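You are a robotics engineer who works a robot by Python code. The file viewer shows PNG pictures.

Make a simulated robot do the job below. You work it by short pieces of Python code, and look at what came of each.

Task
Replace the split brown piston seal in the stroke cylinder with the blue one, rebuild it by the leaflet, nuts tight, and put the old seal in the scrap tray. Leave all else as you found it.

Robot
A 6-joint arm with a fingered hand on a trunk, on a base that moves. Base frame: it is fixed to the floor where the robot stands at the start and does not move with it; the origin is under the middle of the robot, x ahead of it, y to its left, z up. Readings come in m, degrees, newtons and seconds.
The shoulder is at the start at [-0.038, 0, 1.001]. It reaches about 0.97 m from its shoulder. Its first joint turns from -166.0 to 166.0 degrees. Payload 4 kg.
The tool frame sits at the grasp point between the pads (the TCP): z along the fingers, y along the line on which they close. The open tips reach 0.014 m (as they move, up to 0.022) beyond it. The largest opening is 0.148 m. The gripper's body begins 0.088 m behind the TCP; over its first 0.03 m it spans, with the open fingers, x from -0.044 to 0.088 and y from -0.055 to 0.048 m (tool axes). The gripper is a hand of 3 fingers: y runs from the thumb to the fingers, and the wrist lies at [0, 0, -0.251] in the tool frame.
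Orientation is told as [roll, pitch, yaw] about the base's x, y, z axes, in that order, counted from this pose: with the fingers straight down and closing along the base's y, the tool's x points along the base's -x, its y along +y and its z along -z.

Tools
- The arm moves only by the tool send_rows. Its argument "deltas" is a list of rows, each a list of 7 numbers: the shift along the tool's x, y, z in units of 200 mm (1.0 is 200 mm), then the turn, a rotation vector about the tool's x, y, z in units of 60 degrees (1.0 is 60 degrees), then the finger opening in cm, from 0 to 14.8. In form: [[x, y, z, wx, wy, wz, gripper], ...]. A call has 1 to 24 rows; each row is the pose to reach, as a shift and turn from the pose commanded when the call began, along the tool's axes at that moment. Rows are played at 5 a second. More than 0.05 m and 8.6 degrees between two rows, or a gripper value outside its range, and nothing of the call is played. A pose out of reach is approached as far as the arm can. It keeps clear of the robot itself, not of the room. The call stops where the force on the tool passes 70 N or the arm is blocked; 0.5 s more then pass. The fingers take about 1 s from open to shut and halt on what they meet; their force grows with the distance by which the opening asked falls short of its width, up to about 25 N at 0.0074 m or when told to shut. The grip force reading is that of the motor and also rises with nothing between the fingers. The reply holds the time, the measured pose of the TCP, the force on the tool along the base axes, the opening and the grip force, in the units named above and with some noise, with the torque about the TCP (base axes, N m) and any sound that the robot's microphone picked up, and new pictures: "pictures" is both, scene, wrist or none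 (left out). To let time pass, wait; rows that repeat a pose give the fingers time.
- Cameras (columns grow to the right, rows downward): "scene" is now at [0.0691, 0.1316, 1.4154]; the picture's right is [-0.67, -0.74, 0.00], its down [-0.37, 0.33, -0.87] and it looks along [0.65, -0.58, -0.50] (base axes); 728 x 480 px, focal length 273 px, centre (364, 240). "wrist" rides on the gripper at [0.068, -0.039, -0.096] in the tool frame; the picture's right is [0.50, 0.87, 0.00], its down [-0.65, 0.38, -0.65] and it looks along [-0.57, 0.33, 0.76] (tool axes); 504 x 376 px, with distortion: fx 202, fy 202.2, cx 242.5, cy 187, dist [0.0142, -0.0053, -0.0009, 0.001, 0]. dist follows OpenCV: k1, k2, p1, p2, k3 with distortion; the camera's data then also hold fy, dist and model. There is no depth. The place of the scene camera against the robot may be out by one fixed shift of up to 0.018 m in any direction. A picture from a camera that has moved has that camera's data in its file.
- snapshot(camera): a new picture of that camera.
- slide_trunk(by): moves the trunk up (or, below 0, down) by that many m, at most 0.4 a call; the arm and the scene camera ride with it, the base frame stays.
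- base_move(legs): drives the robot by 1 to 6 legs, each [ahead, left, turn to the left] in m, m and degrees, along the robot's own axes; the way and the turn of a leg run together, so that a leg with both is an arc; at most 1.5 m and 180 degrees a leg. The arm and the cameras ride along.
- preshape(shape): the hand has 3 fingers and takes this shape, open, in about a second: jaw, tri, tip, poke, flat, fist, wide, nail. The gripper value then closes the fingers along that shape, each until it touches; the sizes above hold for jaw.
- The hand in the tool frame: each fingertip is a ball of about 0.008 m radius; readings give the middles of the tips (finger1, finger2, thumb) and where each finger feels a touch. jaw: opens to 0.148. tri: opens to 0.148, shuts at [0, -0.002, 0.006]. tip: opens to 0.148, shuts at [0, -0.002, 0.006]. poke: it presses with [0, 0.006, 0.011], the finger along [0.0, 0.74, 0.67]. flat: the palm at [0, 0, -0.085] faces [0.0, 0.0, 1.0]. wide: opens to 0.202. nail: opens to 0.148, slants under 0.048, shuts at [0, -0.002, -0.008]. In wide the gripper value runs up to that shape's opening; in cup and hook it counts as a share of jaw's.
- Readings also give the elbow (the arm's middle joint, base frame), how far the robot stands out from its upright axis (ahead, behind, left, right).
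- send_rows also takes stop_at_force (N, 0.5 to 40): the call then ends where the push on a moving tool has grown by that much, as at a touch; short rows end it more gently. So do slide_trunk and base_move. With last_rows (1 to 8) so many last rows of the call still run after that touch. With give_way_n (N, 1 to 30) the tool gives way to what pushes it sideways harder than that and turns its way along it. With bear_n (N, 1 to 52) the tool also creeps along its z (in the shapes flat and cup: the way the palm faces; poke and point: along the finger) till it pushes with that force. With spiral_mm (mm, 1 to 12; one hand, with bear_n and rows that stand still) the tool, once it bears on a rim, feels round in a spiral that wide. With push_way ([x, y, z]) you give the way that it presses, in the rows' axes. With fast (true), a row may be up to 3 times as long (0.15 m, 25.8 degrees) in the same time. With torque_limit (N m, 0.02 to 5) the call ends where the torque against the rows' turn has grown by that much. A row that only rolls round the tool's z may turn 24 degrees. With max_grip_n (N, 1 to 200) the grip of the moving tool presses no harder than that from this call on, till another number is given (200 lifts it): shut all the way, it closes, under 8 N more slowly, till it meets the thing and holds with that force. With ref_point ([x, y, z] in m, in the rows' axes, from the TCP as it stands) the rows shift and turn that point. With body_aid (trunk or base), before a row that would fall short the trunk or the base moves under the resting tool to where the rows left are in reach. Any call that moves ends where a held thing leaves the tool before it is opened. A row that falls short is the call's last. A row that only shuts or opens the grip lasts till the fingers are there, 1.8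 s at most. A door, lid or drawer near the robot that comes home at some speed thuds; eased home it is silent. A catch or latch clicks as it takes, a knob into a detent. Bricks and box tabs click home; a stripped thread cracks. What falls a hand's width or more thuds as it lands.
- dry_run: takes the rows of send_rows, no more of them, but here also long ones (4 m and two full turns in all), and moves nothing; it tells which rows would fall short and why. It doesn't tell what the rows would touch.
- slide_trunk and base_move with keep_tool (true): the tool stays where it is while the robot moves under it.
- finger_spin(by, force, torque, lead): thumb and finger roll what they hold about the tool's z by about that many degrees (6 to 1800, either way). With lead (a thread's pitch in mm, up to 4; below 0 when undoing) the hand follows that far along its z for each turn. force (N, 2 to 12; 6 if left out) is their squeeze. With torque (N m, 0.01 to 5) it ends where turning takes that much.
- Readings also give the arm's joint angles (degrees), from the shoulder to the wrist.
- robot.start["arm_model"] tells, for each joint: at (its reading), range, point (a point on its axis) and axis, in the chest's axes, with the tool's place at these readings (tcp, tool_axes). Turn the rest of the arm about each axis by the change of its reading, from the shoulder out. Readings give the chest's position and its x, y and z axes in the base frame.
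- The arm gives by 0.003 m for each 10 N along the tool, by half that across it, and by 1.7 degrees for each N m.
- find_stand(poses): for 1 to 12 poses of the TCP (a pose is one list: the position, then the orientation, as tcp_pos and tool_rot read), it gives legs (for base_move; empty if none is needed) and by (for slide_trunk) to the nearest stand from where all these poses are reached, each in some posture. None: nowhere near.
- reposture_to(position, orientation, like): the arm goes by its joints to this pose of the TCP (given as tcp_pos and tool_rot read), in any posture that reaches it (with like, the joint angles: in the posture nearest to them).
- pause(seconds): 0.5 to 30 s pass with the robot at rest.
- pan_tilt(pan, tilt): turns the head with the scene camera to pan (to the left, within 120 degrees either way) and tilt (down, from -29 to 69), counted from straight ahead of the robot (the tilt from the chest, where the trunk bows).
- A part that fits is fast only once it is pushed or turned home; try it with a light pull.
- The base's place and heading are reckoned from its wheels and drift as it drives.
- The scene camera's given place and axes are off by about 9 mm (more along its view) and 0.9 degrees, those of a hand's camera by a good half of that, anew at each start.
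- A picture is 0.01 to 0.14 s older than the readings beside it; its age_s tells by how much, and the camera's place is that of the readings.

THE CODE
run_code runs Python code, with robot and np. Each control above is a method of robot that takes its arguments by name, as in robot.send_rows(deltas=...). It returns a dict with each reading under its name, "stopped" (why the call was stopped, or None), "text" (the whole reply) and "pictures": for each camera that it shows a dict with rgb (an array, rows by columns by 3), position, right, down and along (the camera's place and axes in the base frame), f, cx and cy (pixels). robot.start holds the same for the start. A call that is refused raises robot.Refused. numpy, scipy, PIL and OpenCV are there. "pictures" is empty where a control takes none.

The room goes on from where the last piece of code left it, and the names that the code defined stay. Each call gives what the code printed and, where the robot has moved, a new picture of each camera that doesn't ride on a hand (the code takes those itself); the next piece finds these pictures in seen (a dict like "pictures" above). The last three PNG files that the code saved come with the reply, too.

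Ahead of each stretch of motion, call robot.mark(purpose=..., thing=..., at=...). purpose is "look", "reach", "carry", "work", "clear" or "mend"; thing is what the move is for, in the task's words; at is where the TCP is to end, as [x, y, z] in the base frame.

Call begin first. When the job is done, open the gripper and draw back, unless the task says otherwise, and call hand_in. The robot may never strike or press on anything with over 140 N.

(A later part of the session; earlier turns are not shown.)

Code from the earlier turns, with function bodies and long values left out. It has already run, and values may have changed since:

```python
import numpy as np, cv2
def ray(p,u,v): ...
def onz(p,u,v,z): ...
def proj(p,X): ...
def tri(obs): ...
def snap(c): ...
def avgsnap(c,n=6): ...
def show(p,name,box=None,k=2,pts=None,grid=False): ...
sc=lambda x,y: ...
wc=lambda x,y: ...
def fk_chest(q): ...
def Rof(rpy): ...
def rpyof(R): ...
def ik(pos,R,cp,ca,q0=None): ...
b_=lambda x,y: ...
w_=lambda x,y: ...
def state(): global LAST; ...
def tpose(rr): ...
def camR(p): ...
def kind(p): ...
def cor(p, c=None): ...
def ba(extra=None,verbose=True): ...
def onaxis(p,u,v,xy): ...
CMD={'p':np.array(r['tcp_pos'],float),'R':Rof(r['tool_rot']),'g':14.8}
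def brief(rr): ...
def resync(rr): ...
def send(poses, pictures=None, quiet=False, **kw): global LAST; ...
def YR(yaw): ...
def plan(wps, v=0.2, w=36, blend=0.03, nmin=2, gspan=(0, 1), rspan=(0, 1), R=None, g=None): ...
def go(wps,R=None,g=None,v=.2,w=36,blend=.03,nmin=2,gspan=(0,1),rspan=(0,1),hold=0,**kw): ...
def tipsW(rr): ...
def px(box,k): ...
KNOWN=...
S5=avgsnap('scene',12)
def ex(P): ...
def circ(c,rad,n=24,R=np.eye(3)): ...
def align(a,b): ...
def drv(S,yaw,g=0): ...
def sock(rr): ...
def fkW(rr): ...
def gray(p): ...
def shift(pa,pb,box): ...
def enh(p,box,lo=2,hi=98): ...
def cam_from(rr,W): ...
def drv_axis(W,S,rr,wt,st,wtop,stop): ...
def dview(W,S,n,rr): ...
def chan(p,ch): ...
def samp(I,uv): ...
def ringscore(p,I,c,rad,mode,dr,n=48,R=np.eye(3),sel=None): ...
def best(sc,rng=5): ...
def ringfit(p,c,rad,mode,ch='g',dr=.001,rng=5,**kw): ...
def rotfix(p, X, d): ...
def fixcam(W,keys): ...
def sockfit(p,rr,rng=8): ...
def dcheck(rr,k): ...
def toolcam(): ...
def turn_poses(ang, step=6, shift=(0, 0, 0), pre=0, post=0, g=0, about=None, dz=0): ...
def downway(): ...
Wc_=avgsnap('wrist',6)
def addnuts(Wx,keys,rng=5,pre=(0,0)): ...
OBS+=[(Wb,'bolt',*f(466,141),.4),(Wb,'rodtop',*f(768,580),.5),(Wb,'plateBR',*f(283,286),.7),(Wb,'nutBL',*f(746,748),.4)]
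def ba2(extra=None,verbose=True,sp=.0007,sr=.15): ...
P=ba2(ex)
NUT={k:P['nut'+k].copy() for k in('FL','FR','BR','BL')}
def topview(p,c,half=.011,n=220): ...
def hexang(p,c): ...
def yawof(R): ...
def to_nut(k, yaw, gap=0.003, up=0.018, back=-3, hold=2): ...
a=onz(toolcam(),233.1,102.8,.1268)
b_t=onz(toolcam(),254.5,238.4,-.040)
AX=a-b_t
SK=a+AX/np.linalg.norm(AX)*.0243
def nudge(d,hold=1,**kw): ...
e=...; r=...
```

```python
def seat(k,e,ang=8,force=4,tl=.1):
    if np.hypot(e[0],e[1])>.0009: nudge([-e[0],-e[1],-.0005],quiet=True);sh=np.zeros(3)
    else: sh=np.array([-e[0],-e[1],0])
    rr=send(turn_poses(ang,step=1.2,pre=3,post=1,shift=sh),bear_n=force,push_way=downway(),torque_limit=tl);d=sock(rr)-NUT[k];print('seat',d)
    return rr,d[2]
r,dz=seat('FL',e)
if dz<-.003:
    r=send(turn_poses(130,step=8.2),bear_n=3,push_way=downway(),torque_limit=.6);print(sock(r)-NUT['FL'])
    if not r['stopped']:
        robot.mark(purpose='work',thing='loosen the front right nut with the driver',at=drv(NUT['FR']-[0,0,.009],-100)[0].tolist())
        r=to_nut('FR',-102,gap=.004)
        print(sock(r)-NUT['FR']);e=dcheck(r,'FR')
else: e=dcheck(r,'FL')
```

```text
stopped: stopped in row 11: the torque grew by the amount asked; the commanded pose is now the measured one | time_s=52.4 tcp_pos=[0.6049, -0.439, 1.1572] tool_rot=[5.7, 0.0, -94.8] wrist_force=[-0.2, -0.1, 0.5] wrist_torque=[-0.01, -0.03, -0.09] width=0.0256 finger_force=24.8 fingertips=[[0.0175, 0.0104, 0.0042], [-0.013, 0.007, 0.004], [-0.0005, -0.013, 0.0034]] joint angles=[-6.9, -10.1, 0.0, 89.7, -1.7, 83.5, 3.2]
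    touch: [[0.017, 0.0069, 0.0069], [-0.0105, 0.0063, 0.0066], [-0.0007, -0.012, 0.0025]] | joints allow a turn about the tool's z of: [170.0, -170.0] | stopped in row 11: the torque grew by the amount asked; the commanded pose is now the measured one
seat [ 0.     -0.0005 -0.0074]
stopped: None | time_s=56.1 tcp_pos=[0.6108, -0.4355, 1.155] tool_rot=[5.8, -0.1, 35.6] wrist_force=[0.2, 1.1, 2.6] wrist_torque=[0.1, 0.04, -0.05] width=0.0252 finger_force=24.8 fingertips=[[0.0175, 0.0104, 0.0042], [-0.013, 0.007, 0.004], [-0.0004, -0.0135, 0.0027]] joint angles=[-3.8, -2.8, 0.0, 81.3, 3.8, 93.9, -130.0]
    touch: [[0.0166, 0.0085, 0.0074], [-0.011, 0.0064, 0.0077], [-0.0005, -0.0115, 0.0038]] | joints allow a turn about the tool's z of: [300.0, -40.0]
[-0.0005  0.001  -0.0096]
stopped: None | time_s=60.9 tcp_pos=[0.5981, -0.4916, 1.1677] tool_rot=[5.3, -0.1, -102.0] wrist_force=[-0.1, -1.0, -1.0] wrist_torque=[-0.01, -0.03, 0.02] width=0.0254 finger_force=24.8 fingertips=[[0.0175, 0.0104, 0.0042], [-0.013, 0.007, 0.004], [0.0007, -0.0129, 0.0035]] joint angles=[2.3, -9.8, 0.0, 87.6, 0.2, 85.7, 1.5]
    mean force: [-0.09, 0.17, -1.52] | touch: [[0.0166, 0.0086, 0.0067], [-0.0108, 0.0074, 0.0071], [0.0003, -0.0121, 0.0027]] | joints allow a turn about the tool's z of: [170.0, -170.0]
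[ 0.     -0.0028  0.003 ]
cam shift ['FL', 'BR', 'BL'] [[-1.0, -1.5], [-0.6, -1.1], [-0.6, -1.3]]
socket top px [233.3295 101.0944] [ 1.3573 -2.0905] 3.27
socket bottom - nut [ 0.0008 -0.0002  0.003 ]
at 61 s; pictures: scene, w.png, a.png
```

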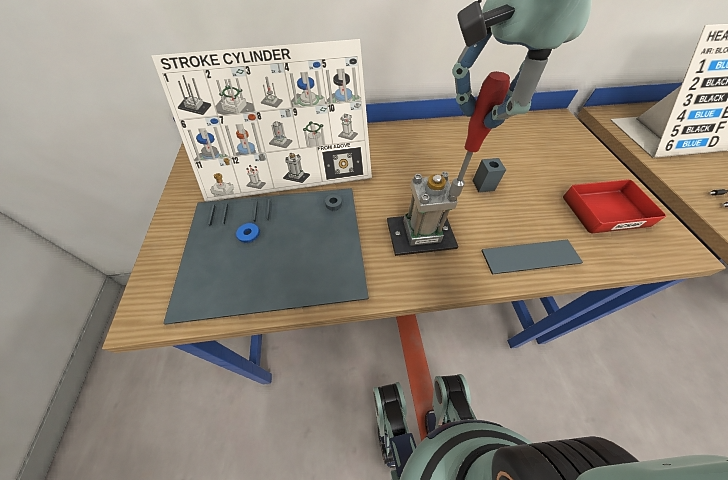

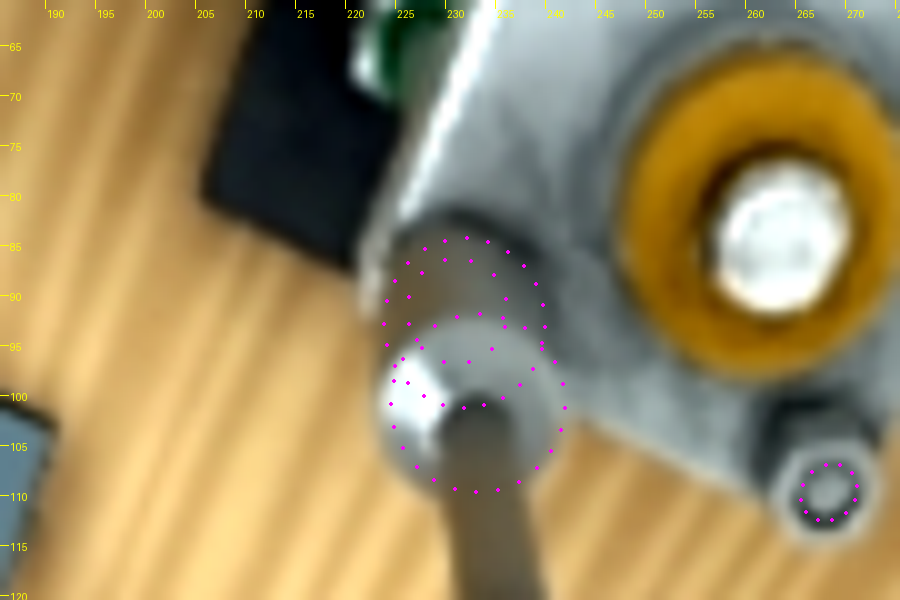

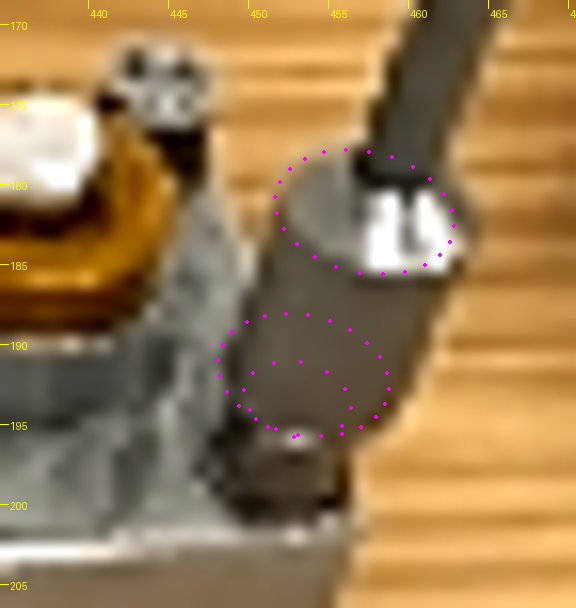

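```python
r,dz=seat('FR',np.array([.0003,-.0003,0]))
if dz<-.003:
    r=send(turn_poses(130,step=8.2),bear_n=3,push_way=downway(),torque_limit=.6);print(sock(r)-NUT['FR'])
    if not r['stopped']:
        HOLE=P['blockhole'].copy()
        robot.mark(purpose='carry',thing='nut driver back into its block',at=[HOLE[0],HOLE[1],1.017])
        p0=CMD['p'].copy();p,R,_=drv(HOLE+[0,0,.006],-30)
        r=go([p0+[0,0,.04],[p[0]-.01,p[1]+.02,1.17],p],R=R,v=.16,blend=[.025,.05],rspan=(.1,.95),hold=2);print(sock(r)-HOLE)
        W=avgsnap('wrist',8);S=avgsnap('scene',6)
        pts=circ(HOLE,.0108)+circ(sock(r),.0093)+circ(sock(r)+[0,0,.0243],.0093)
        show(cor(W),'w.png',(195,55,275,130),12,grid=5,pts=pts);show(cor(S),'a.png',(470,130,520,195),14,grid=5,pts=pts)
else: e=dcheck(r,'FR')
```

```text
stopped: None | time_s=63.3 tcp_pos=[0.5987, -0.4901, 1.1587] tool_rot=[5.4, -0.1, -94.6] wrist_force=[-0.2, -0.1, 2.8] wrist_torque=[0.01, -0.05, -0.08] width=0.0256 finger_force=25.4 fingertips=[[0.0175, 0.0104, 0.0042], [-0.014, 0.0078, 0.004], [0.0007, -0.0129, 0.0035]] joint angles=[2.8, -10.1, 0.0, 89.5, 1.1, 83.9, -6.6]
    touch: [[0.0172, 0.0081, 0.0071], [-0.0106, 0.0073, 0.0063], [0.0, -0.0124, 0.0037]] | joints allow a turn about the tool's z of: [180.0, -160.0]
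seat [ 0.0006 -0.0011 -0.006 ]
stopped: None | time_s=67.0 tcp_pos=[0.6026, -0.4878, 1.1559] tool_rot=[5.7, -0.3, 35.9] wrist_force=[-0.5, 1.3, 0.0] wrist_torque=[0.15, 0.05, -0.01] width=0.0255 finger_force=24.8 fingertips=[[0.0179, 0.0092, 0.0041], [-0.0125, 0.0073, 0.0041], [-0.0001, -0.0144, 0.003]] joint angles=[4.8, -2.9, 0.0, 81.1, 4.9, 94.6, -138.9]
    touch: [[0.0159, 0.009, 0.0082], [-0.0122, 0.0061, 0.0084], [-0.0004, -0.0115, 0.0031]] | joints allow a turn about the tool's z of: [310.0, -30.0]
[-0.0005 -0.0005 -0.0088]
stopped: None | time_s=70.8 tcp_pos=[0.7291, -0.6835, 1.0888] tool_rot=[5.5, 0.1, -30.1] wrist_force=[0.0, 0.6, -2.1] wrist_torque=[0.0, -0.01, -0.02] width=0.0254 finger_force=25.0 fingertips=[[0.0179, 0.0092, 0.0041], [-0.0125, 0.0073, 0.0041], [-0.0001, -0.0144, 0.003]] joint angles=[23.2, 27.2, 0.0, 48.0, 9.9, 94.6, -90.3]
    mean force: [0.17, -0.16, -1.37] | touch: [[0.0161, 0.0076, 0.0057], [-0.012, 0.0058, 0.0052], [-0.0001, -0.0122, 0.0025]] | joints allow a turn about the tool's z of: [260.0, -80.0]
[0.0007 0.0005 0.0074]
at 71 s; pictures: scene, w.png, a.png
```

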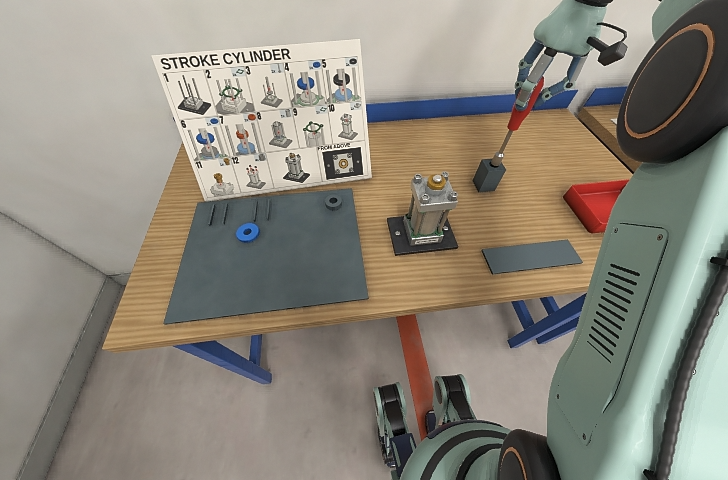

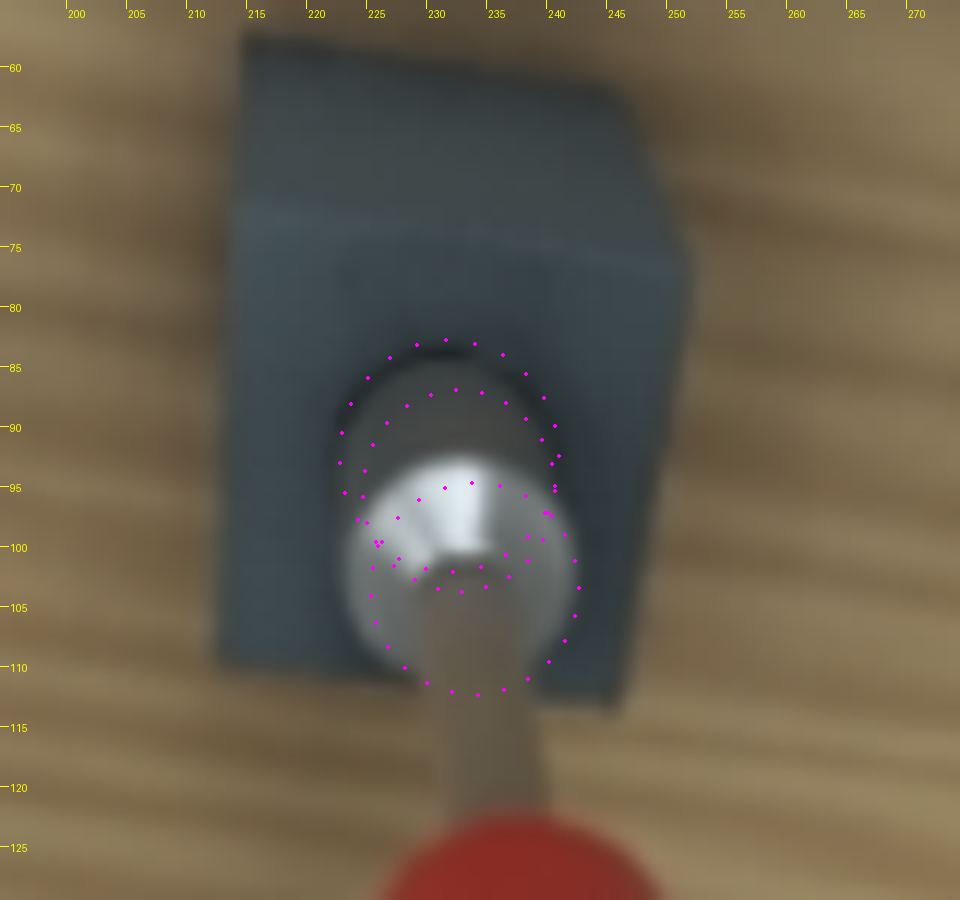

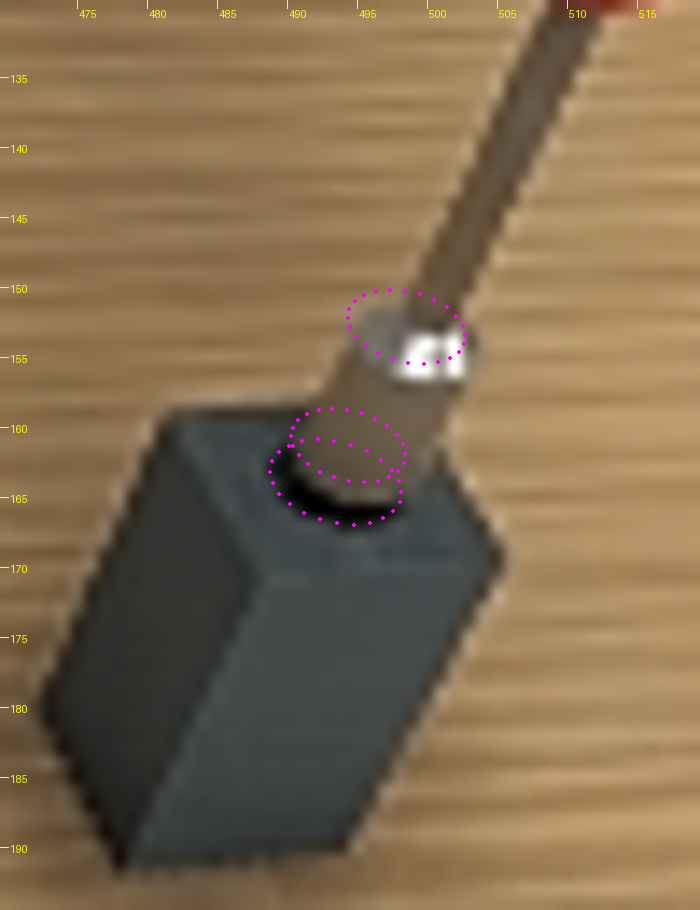

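```python
resync(r);p=CMD['p']+[.0012,0,0]
zs=[p[2]-.001,p[2]-.005]+list(np.arange(p[2]-.010,1.0195,-.005))+[1.019]
r=send([([p[0],p[1],z],CMD['R'],0) for z in zs],stop_at_force=5);print(sock(r)-HOLE)
```

```text
stopped: None | time_s=74.1 tcp_pos=[0.7307, -0.6854, 1.0203] tool_rot=[5.6, 0.1, -30.1] wrist_force=[-0.2, 0.4, 0.7] wrist_torque=[0.01, 0.0, 0.01] width=0.0254 finger_force=25.0 fingertips=[[0.0179, 0.0092, 0.0041], [-0.0125, 0.0073, 0.0041], [-0.0001, -0.0144, 0.003]] joint angles=[22.7, 26.4, 0.0, 60.5, 9.9, 82.8, -91.8]
    touch: [[0.0167, 0.0081, 0.0057], [-0.0121, 0.0066, 0.0065], [0.0, -0.012, 0.0034]] | joints allow a turn about the tool's z of: [260.0, -80.0]
[ 0.0024 -0.0012 -0.0611]
at 74 s; pictures: scene
```

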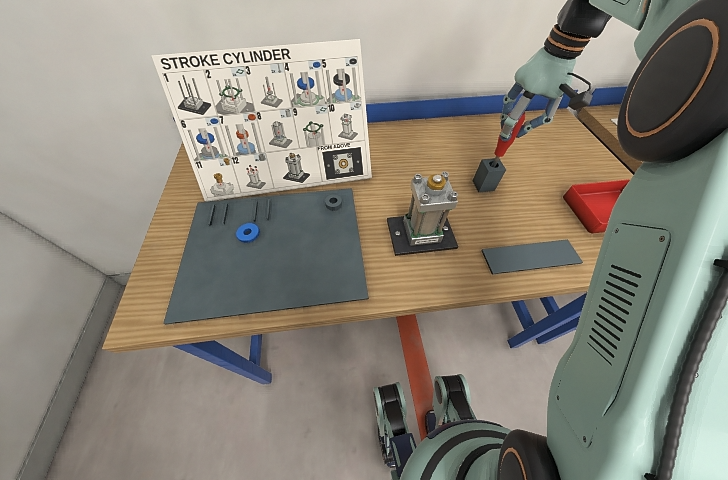

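```python
robot.mark(purpose='clear',thing='nut driver',at=[0.729,-0.683,1.09])
r=robot.preshape(shape='tip');brief(r);CMD['g']=14.8
n=NUT['FR']
robot.mark(purpose='reach',thing='front right nut',at=[n[0],n[1],1.017])
p0=CMD['p'].copy()
r=go([p0+[0,0,.08],[n[0]+.01,n[1]-.02,1.10],[n[0],n[1],1.046]],R=-53.6,g=2.6,v=.2,blend=[.04,.05],rspan=(.15,.9),gspan=(.25,.85),hold=2)
W10=avgsnap('wrist',8);S10=avgsnap('scene',6);r10=r
pts=sum([circ(NUT[j],.0036,12) for j in NUT],[])+tipsW(r)
show(cor(W10),'w.png',(130,20,370,250),5,grid=10,pts=pts);show(cor(S10),'a.png',(395,100,515,230),8,grid=10,pts=pts)
```

```text
stopped: None | time_s=75.0 tcp_pos=[0.7288, -0.6853, 1.0191] tool_rot=[5.5, 0.1, -30.1] wrist_force=[-0.2, 0.8, 1.0] wrist_torque=[0.02, -0.03, -0.02] width=0.1369 finger_force=0.0 fingertips=[[0.0668, 0.0392, 0.0082], [-0.0641, 0.0373, 0.0086], [0.0006, -0.0775, 0.0078]] joint angles=[22.7, 26.5, 0.0, 60.7, 9.9, 82.7, -91.9]
stopped: None | time_s=78.3 tcp_pos=[0.5992, -0.488, 1.0466] tool_rot=[-0.1, -0.1, -53.6] wrist_force=[0.2, -0.2, -0.7] wrist_torque=[0.0, -0.03, -0.03] width=0.0242 finger_force=0.1 fingertips=[[0.0086, 0.0055, 0.0014], [-0.0093, 0.0046, 0.0016], [0.0003, -0.0153, 0.0026]] joint angles=[1.7, -5.3, 0.0, 102.5, 0.2, 71.5, -46.5]
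    mean force: [-0.21, 0.0, 0.02] | joints allow a turn about the tool's z of: [210.0, -120.0]
at 78 s; pictures: scene, w.png, a.png
```

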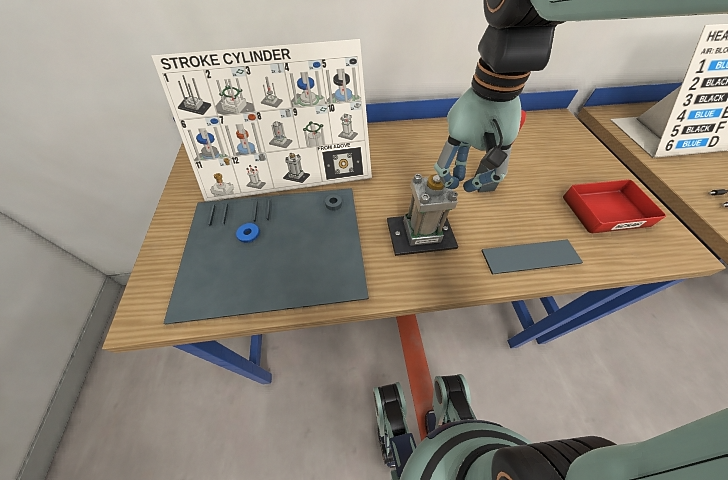

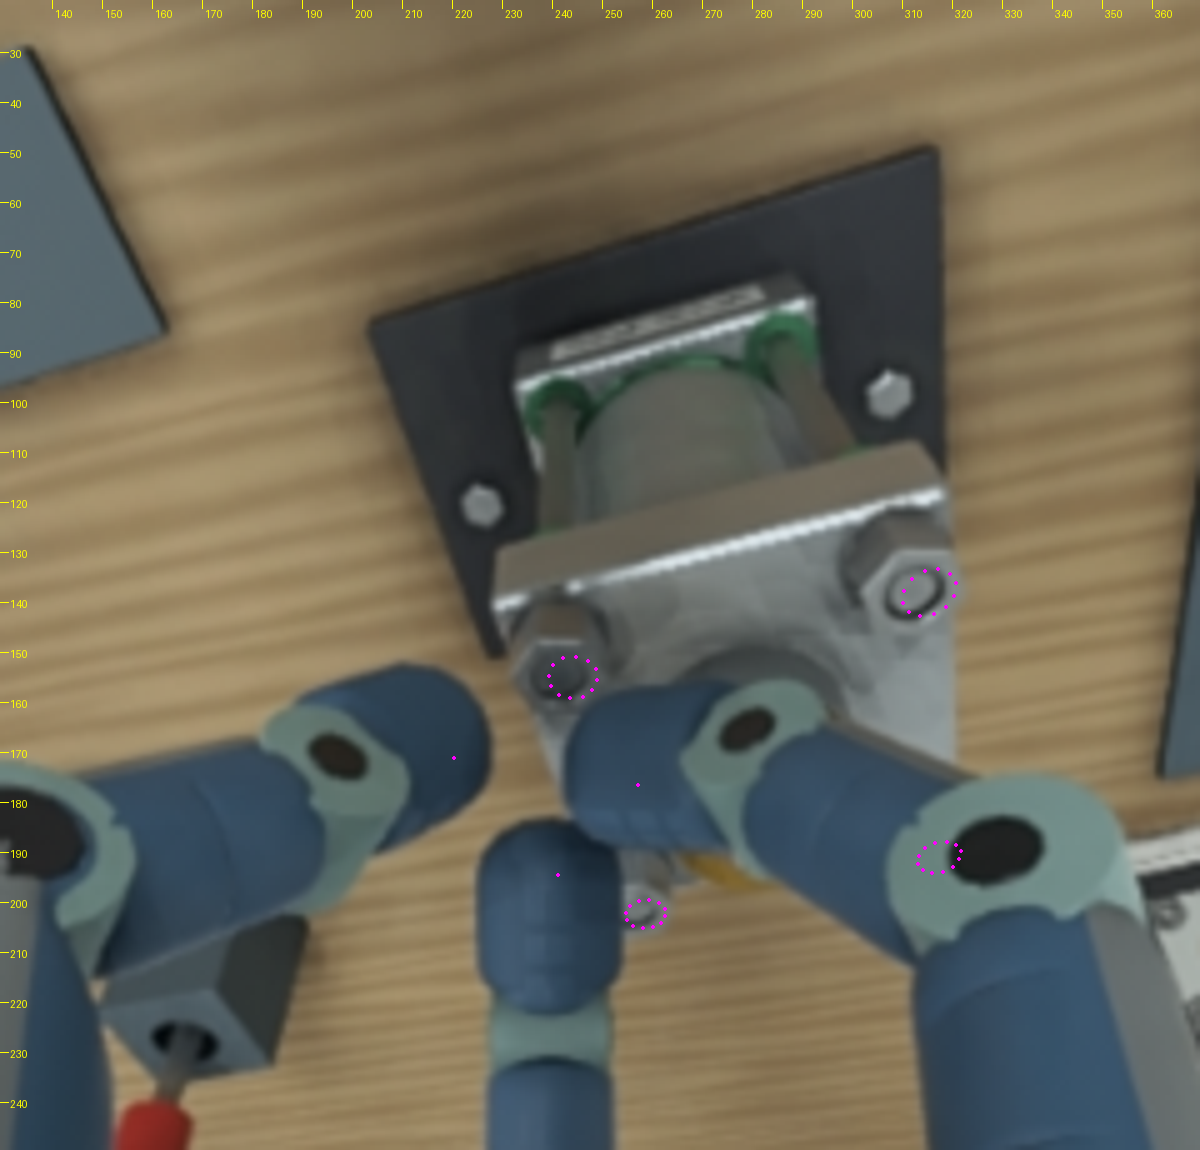

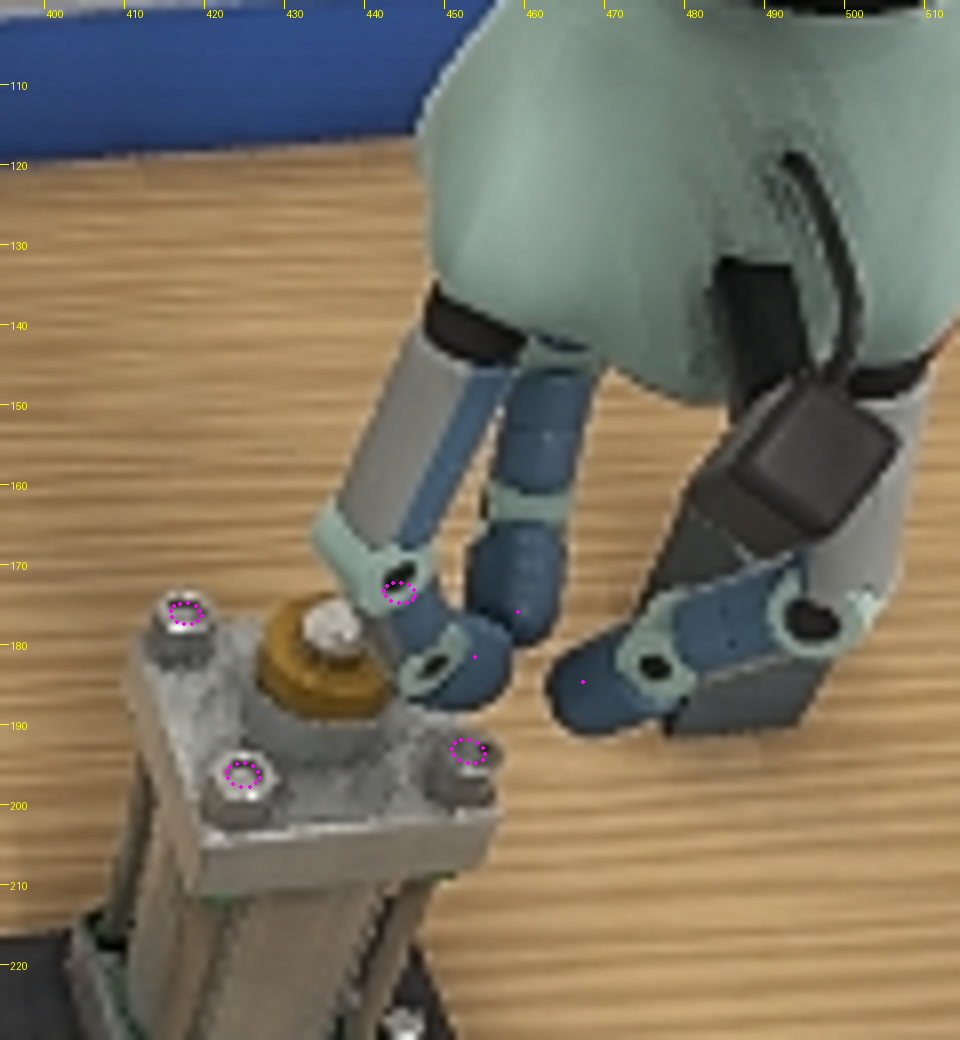

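```python
t,R=tpose(r10)
for nm,a,b in(('f1',(259,173),(452.7,182.3)),('f2',(239.5,197.8),(458.3,174.3)),('th',(211.5,168.5),(468.3,185.5))):
    X,e=tri([(cor(W10),*a),(cor(S10),*b)]);x=R.T@(X-t);print(nm,x,np.hypot(*x[:2]).round(4),e)
fw=px((130,20),5);fs=px((395,100),8)
OBS+=[(W10,'bolt',*fw(482,506),.4),(W10,'boltL',*fw(890,395),.4),(W10,'plateFR',*fw(368,328),.7),(W10,'plateBR',*fw(487,658),.7),(W10,'smBL',*fw(166,332),.7),(W10,'smFL',*fw(30,48),.7),(W10,'blockhole',*fw(185,1044),.6),(W10,'matBR',*fw(1160,778),.7),(W10,'baseFRt',*fw(516,385),.8),
 (W10,'nutFL',*fw(915,592),.6),(W10,'nutFR',*fw(560,675),.7),(W10,'capFLt',*fw(947,492),.7),(S5,'capFLt',*px((385,140),11)(393,722),.5),(W10,'capFRt',*fw(494,606),.7),(S5,'capFRt',*px((385,140),11)(800,682),.5),(Wc_,'capFRt',*px((160,25),9)(1122,598),.7),
 (W10,'capFLb',*fw(915,441),.8),(S5,'capFLb',*px((385,140),11)(378,795),.6),(W10,'baseFLt',*fw(813,300),.7),(S5,'baseFLt',*px((385,140),11)(297,1088),.5)]
KNOWN=[(k[0],k[1],k[2],k[3],k[4]*2.5) for k in KNOWN]
P=ba2(ex)
```

```text
f1 [0.0103 0.0062 0.0026] 0.012 [0.0005, 0.0005]
f2 [-0.0179  0.0086  0.0072] 0.0198 [0.0008, 0.0008]
th [-0.0044 -0.018   0.0078] 0.0185 [0.0016, 0.0016]
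wrist [ 1.  -2.5 -4.5] [-0.09  0.3   0.29] sd [0.7 1.  1.2] [0.16 0.17 0.17]
scene [ 4.3  6.6 -0.9] [-0.78 -0.03 -0.17] sd [2.1 2.7 2.7] [0.25 0.22 0.18]
rms 0.42
[[ 0.17  0.33 -0.3  -0.13  0.11  0.06]
 [-0.08  0.29  0.22 -0.06 -0.04 -0.07]
 [ 0.23 -0.18 -0.13  0.    0.04  0.04]
 [ 0.1  -0.3  -0.11  0.06  0.   -0.01]
 [-0.4  -0.06 -0.12  0.02 -0.07 -0.04]
 [-0.36  0.05  0.23 -0.03 -0.06 -0.04]
 [ 0.25  0.44 -0.04 -0.07  0.05  0.03]
 [-0.06 -0.17 -0.19  0.05 -0.02  0.  ]
 [-0.23  0.09  0.11  0.   -0.05 -0.  ]
 [ 0.13 -0.89 -0.26  0.17  0.03 -0.04]
 [ 0.89 -0.12 -0.08  0.03  0.1   0.08]]
baseFLt [ 0.5999 -0.4251  0.897 ]
baseFRt [ 0.5894 -0.4926  0.8967]
blockBLt [ 0.7519 -0.6621  0.929 ]
blockFLb [ 0.7085 -0.6555  0.8623]
blockFLt [ 0.7089 -0.656   0.9293]
blockFRb [ 0.7022 -0.6979  0.8622]
blockFRt [ 0.7024 -0.6981  0.9298]
blockhole [ 0.7263 -0.6802  0.9309]
bolt [ 0.6203 -0.5184  0.8738]
boltL [ 0.6366 -0.4097  0.8743]
capFLb [ 0.5993 -0.4256  0.9837]
capFLt [ 0.6006 -0.4257  1.0005]
capFRt [ 0.5899 -0.493   1.0012]
drvtop [ 0.7268 -0.68    1.0593]
matBR [ 0.8056 -0.3498  0.8647]
matFR [ 0.5102 -0.3045  0.8646]
nutBL [ 0.6578 -0.4425  1.0132]
nutBR [ 0.6502 -0.4936  1.0132]
nutFL [ 0.6067 -0.4348  1.0132]
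nutFR [ 0.599  -0.4859  1.0132]
plateBL [ 0.6878 -0.4021  0.8697]
plateBR [ 0.6668 -0.54    0.8673]
plateFR [ 0.5699 -0.5253  0.8675]
rodtop [ 0.6287 -0.4641  1.0308]
smBL [ 0.5505 -0.5734  0.8648]
smBR [ 0.5205 -0.7713  0.8648]
smFL [ 0.4929 -0.5647  0.8642]
smFR [ 0.4633 -0.7607  0.8646]
sockTop [ 0.6529 -0.4986  1.059 ]
at 78 s; pictures: none, as the robot has not moved
```

```python
NUT={k:P['nut'+k].copy() for k in('FL','FR','BR','BL')};C0=np.mean(list(NUT.values()),0);n=NUT['FR']
resync(r10);R=YR(-53.6)
ps=[([n[0],n[1],z],R,3.1) for z in(1.042,1.037,1.032,1.027,1.023,1.020,1.018,1.016,1.014,1.012,1.010)]
r=send(ps,stop_at_force=2)
W=avgsnap('wrist',6);S=avgsnap('scene',6)
pts=sum([circ(NUT[j],.0036,12) for j in NUT],[])+tipsW(r)
show(cor(W),'w.png',(170,110,330,230),7,grid=10,pts=pts);show(cor(S),'a.png',(410,150,490,220),12,grid=10,pts=pts)
```

```text
stopped: stopped in row 11: the force on the tool changed by as much as was asked; the commanded pose now lies on the row's line, as far along as the tool got | time_s=81.0 tcp_pos=[0.5987, -0.4852, 1.0155] tool_rot=[0.0, 0.0, -53.6] wrist_force=[-0.3, 0.4, 2.1] wrist_torque=[0.0, -0.02, 0.0] width=0.0304 finger_force=0.2 fingertips=[[0.0203, 0.0116, 0.0061], [-0.0199, 0.0121, 0.0062], [-0.0004, -0.0235, 0.0056]] joint angles=[1.3, -4.3, 0.0, 106.1, 0.3, 66.9, -46.1]
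    touch: [[0.0185, 0.0107, 0.015], -, -] | joints allow a turn about the tool's z of: [210.0, -120.0] | stopped in row 11: the force on the tool changed by as much as was asked; the commanded pose now lies on the row's line, as far along as the tool got
at 84 s; pictures: scene, w.png, a.png
```

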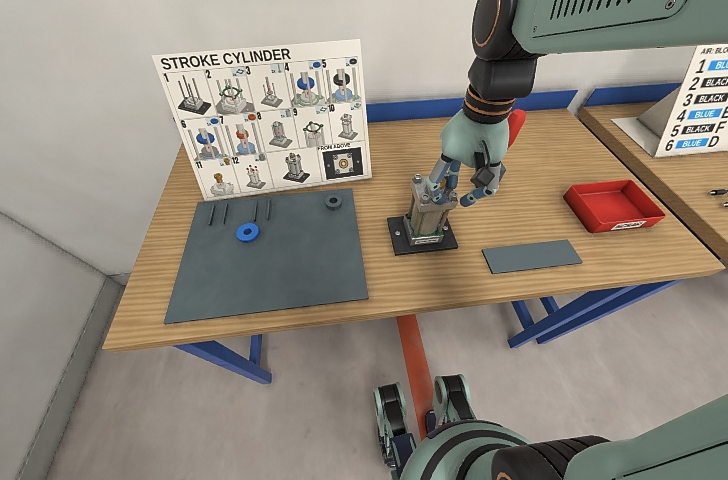

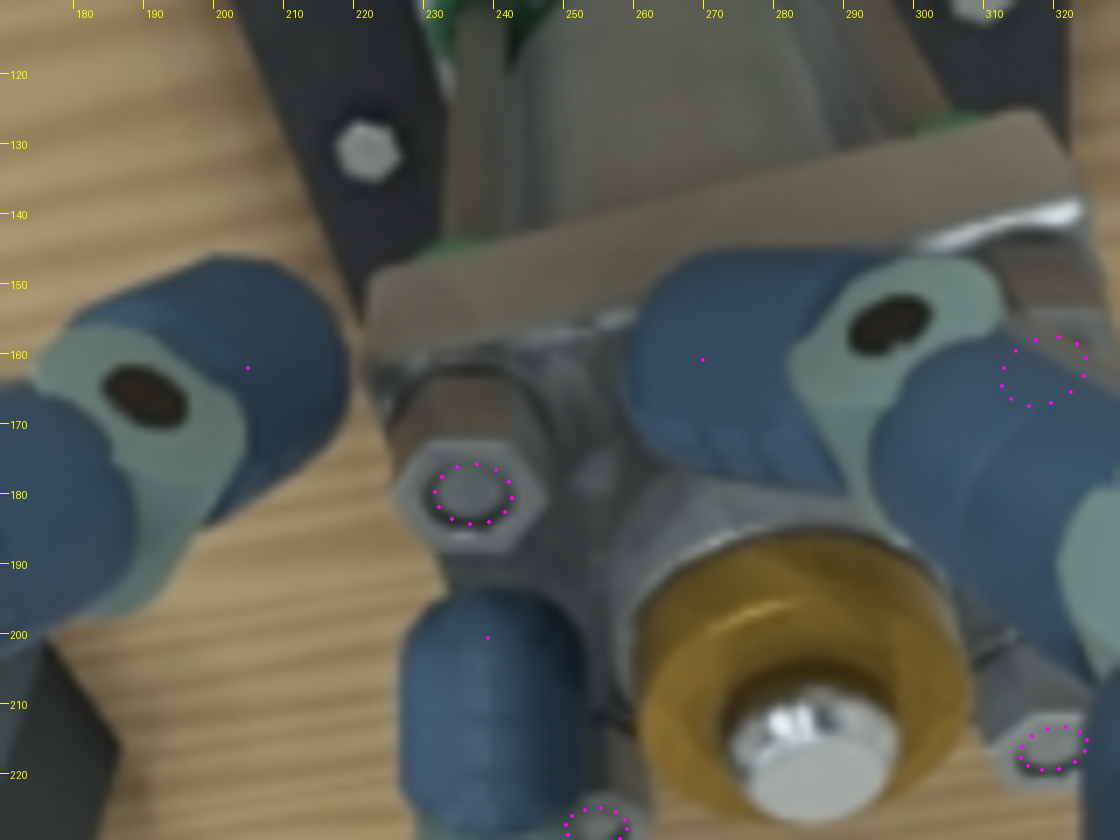

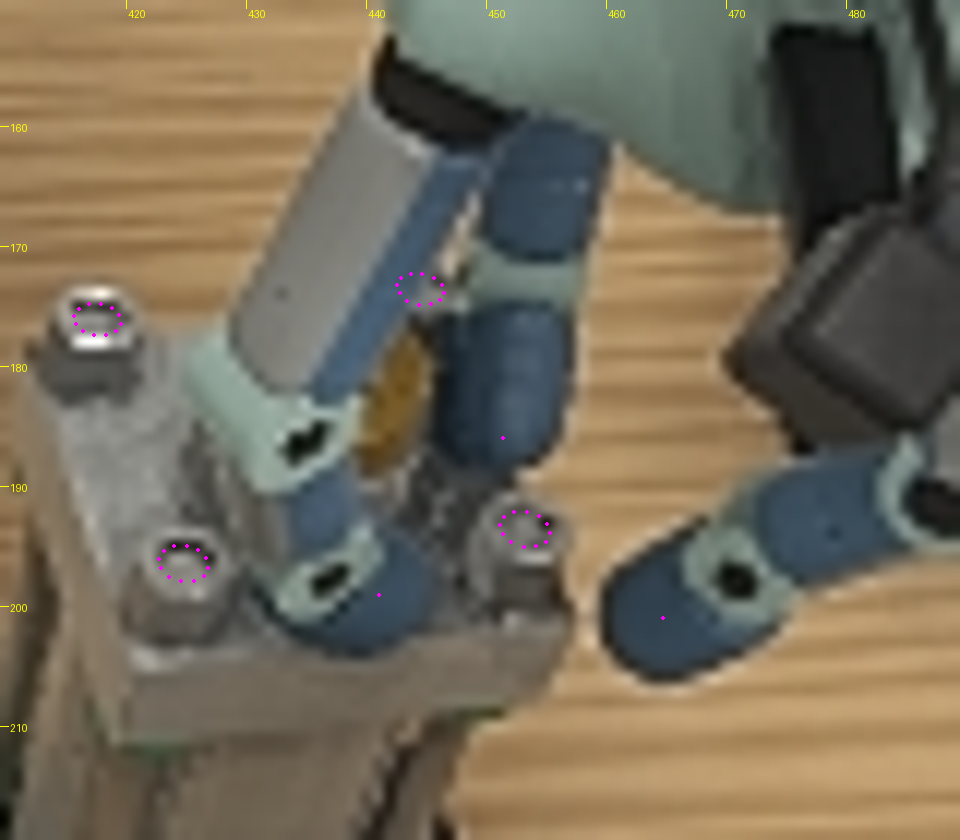

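```python
robot.mark(purpose='work',thing='unscrew the front right nut',at=[n[0],n[1],1.026])
r=send([(CMD['p'],CMD['R'],0)]*2,max_grip_n=6)
W=avgsnap('wrist',6);S=avgsnap('scene',6)
pts=sum([circ(NUT[j],.0036,12) for j in NUT],[])+tipsW(r)
show(cor(W),'w.png',(170,110,330,230),7,grid=10,pts=pts);show(cor(S),'a.png',(410,150,490,220),12,grid=10,pts=pts)
```

```text
stopped: None | time_s=86.5 tcp_pos=[0.5987, -0.4844, 1.0176] tool_rot=[-0.2, -0.1, -53.6] wrist_force=[-5.8, 1.1, 32.8] wrist_torque=[-0.04, 0.0, -0.01] width=0.0005 finger_force=6.2 fingertips=[[0.0083, 0.004, 0.0058], [-0.0073, 0.0035, 0.0065], [0.0002, -0.0096, 0.0058]] joint angles=[1.2, -4.3, 0.0, 106.0, 0.1, 67.1, -46.0]
    mean force: [-1.28, -0.17, 6.01] | joints allow a turn about the tool's z of: [210.0, -120.0]
at 88 s; pictures: scene, w.png, a.png
```

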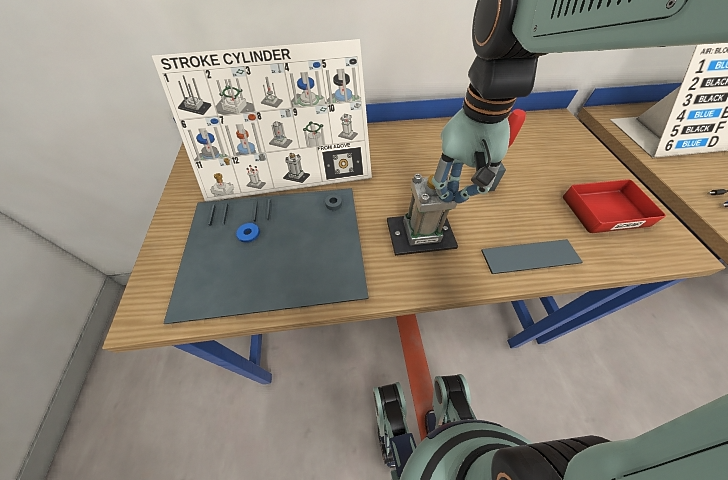

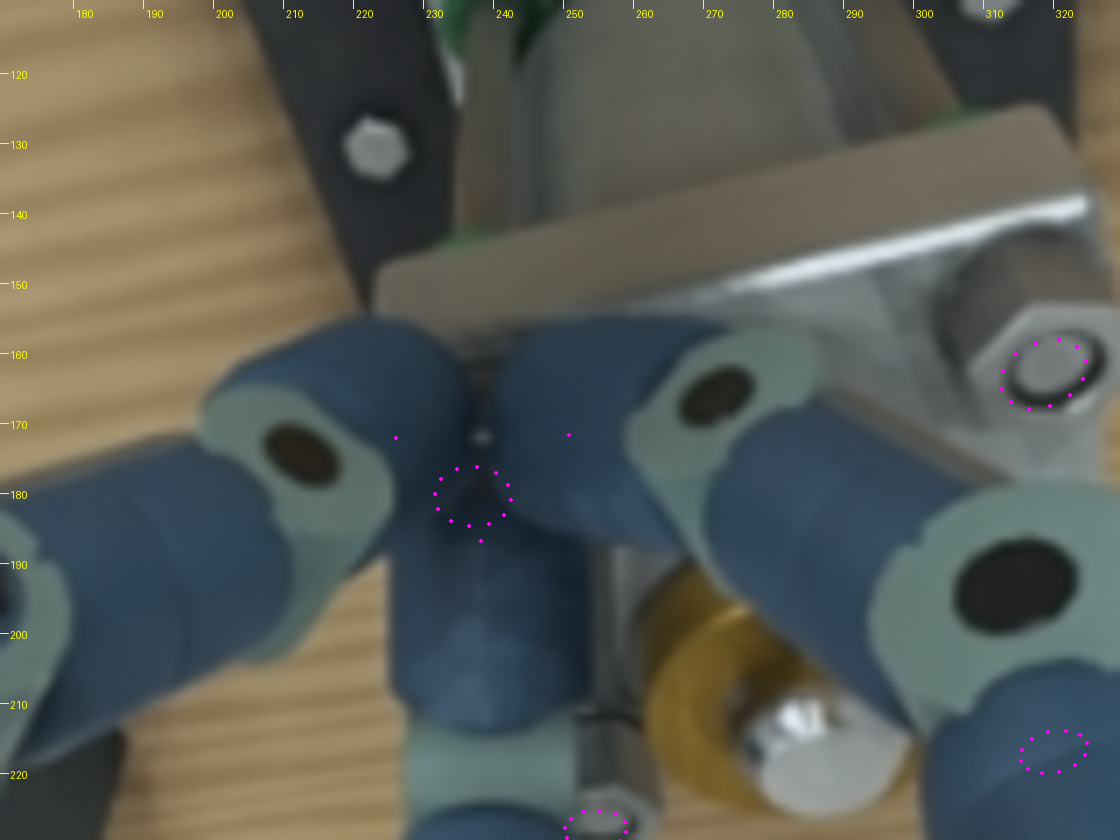

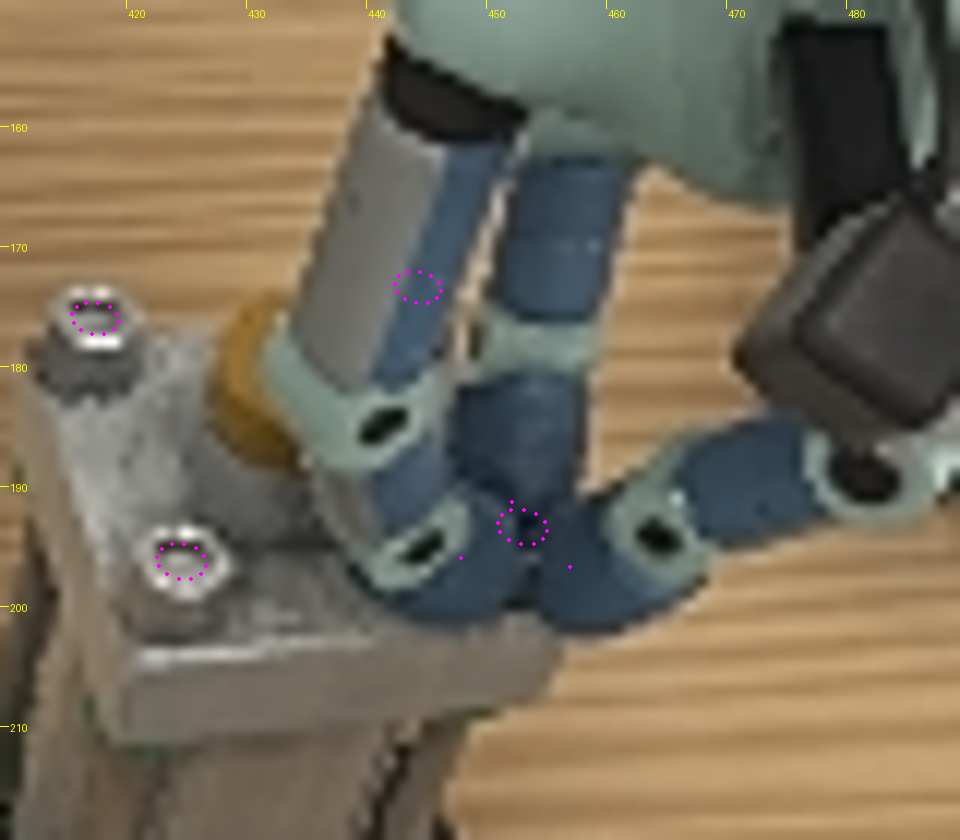

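```python
print(r['text'])
q=robot.pause(seconds=.5);print(q['text'])
W=avgsnap('wrist',1);S=avgsnap('scene',1)
show(cor(W),'w.png',(170,110,330,230),7,grid=10);show(cor(S),'a.png',(410,150,490,220),12,grid=10)
```

```text
time_s: 86.5
tcp_pos: [0.5987, -0.4844, 1.0176]
tool_rot: [-0.2, -0.1, -53.6]
wrist_force: [-5.8, 1.1, 32.8]
mean force: [-1.28, -0.17, 6.01]
wrist_torque: [-0.04, 0.0, -0.01]
width: 0.0005
finger_force: 6.2
shape: tip
fingertips: [[0.0083, 0.004, 0.0058], [-0.0073, 0.0035, 0.0065], [0.0002, -0.0096, 0.0058]]
joint angles: [1.2, -4.3, 0.0, 106.0, 0.1, 67.1, -46.0]
elbow: [0.2726, -0.43, 1.3666]
joints allow a turn about the tool's z of: [210.0, -120.0]
trunk travel left (down, up): [-0.15, 0.167]
robot x, y, heading: [0.2246, -0.4209, -8.2]
stands out: [0.43, 0.316, 0.344, 0.26]
chest position: [0.158, -0.4124, 1.0071]
chest axes: [[0.9703, -0.1423, -0.1954], [0.1451, 0.9894, 0.0001], [0.1933, -0.0284, 0.9807]]
head pan, tilt: [-8.1, 55.0]
time_s: 88.2
tcp_pos: [0.5985, -0.4846, 1.0175]
tool_rot: [-0.2, -0.1, -53.6]
wrist_force: [-3.3, 1.7, 25.4]
mean force: [-2.09, 0.21, 13.61]
wrist_torque: [-0.02, -0.06, 0.0]
width: 0.0004
finger_force: 6.0
shape: tip
fingertips: [[0.0083, 0.004, 0.0058], [-0.0073, 0.0035, 0.0065], [0.0002, -0.0096, 0.0058]]
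joint angles: [1.3, -4.3, 0.0, 106.0, 0.1, 67.1, -46.0]
elbow: [0.2727, -0.4284, 1.3663]
trunk travel left (down, up): [-0.15, 0.167]
robot x, y, heading: [0.2246, -0.4209, -8.2]
stands out: [0.43, 0.316, 0.344, 0.26]
chest position: [0.158, -0.4124, 1.0071]
chest axes: [[0.9704, -0.1423, -0.1954], [0.1451, 0.9894, 0.0001], [0.1933, -0.0284, 0.9807]]
head pan, tilt: [-8.1, 55.0]
at 89 s; pictures: scene, w.png, a.png
```

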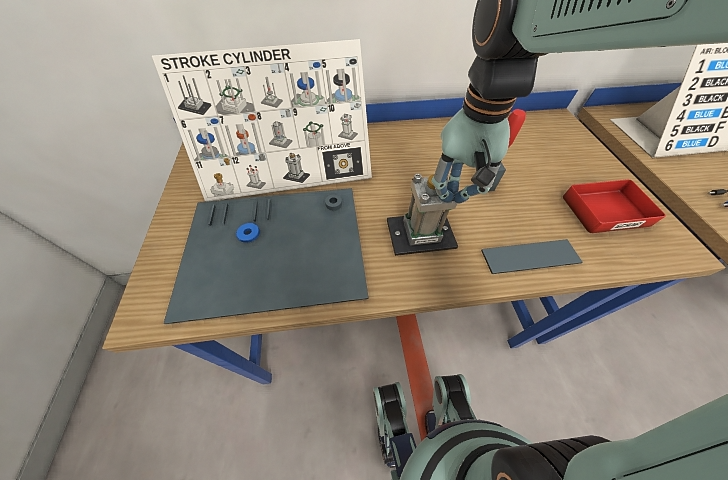

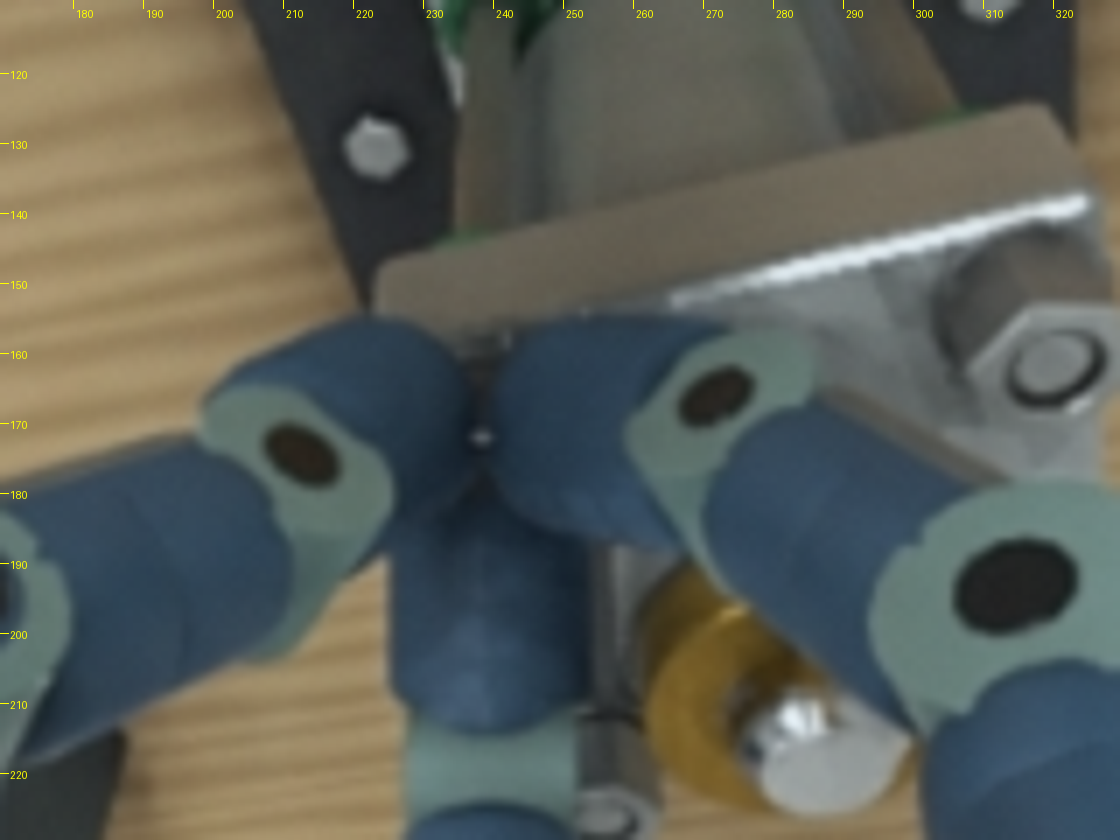

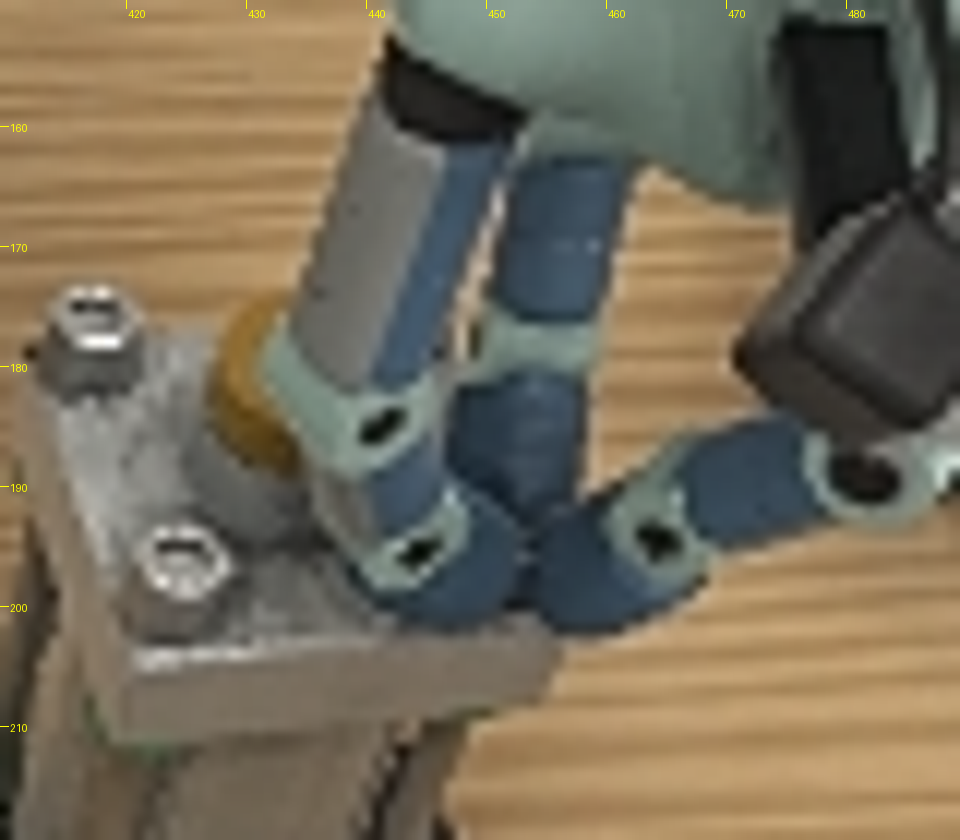

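```python
robot.mark(purpose='mend',thing='new grip on the front right nut',at=[n[0],n[1],1.016])
r=send([(CMD['p'],CMD['R'],2.0)]*2)
W=avgsnap('wrist',4);S=avgsnap('scene',4)
pts=sum([circ(NUT[j],.0036,12) for j in NUT],[])+tipsW(r)
show(cor(W),'w.png',(170,110,330,230),7,grid=10,pts=pts);show(cor(S),'a.png',(410,150,490,220),12,grid=10,pts=pts)
```

```text
stopped: None | time_s=91.3 tcp_pos=[0.5982, -0.485, 1.0195] tool_rot=[-0.1, -0.1, -53.6] wrist_force=[0.1, 0.0, -0.2] wrist_torque=[0.01, 0.01, 0.03] width=0.0193 finger_force=0.1 fingertips=[[0.0153, 0.009, 0.006], [-0.0147, 0.0084, 0.007], [0.0004, -0.018, 0.0061]] joint angles=[1.3, -4.5, 0.0, 105.8, 0.1, 67.4, -46.1]
    mean force: [-0.17, -0.24, 0.52] | joints allow a turn about the tool's z of: [210.0, -120.0]
at 91 s; pictures: scene, w.png, a.png
```

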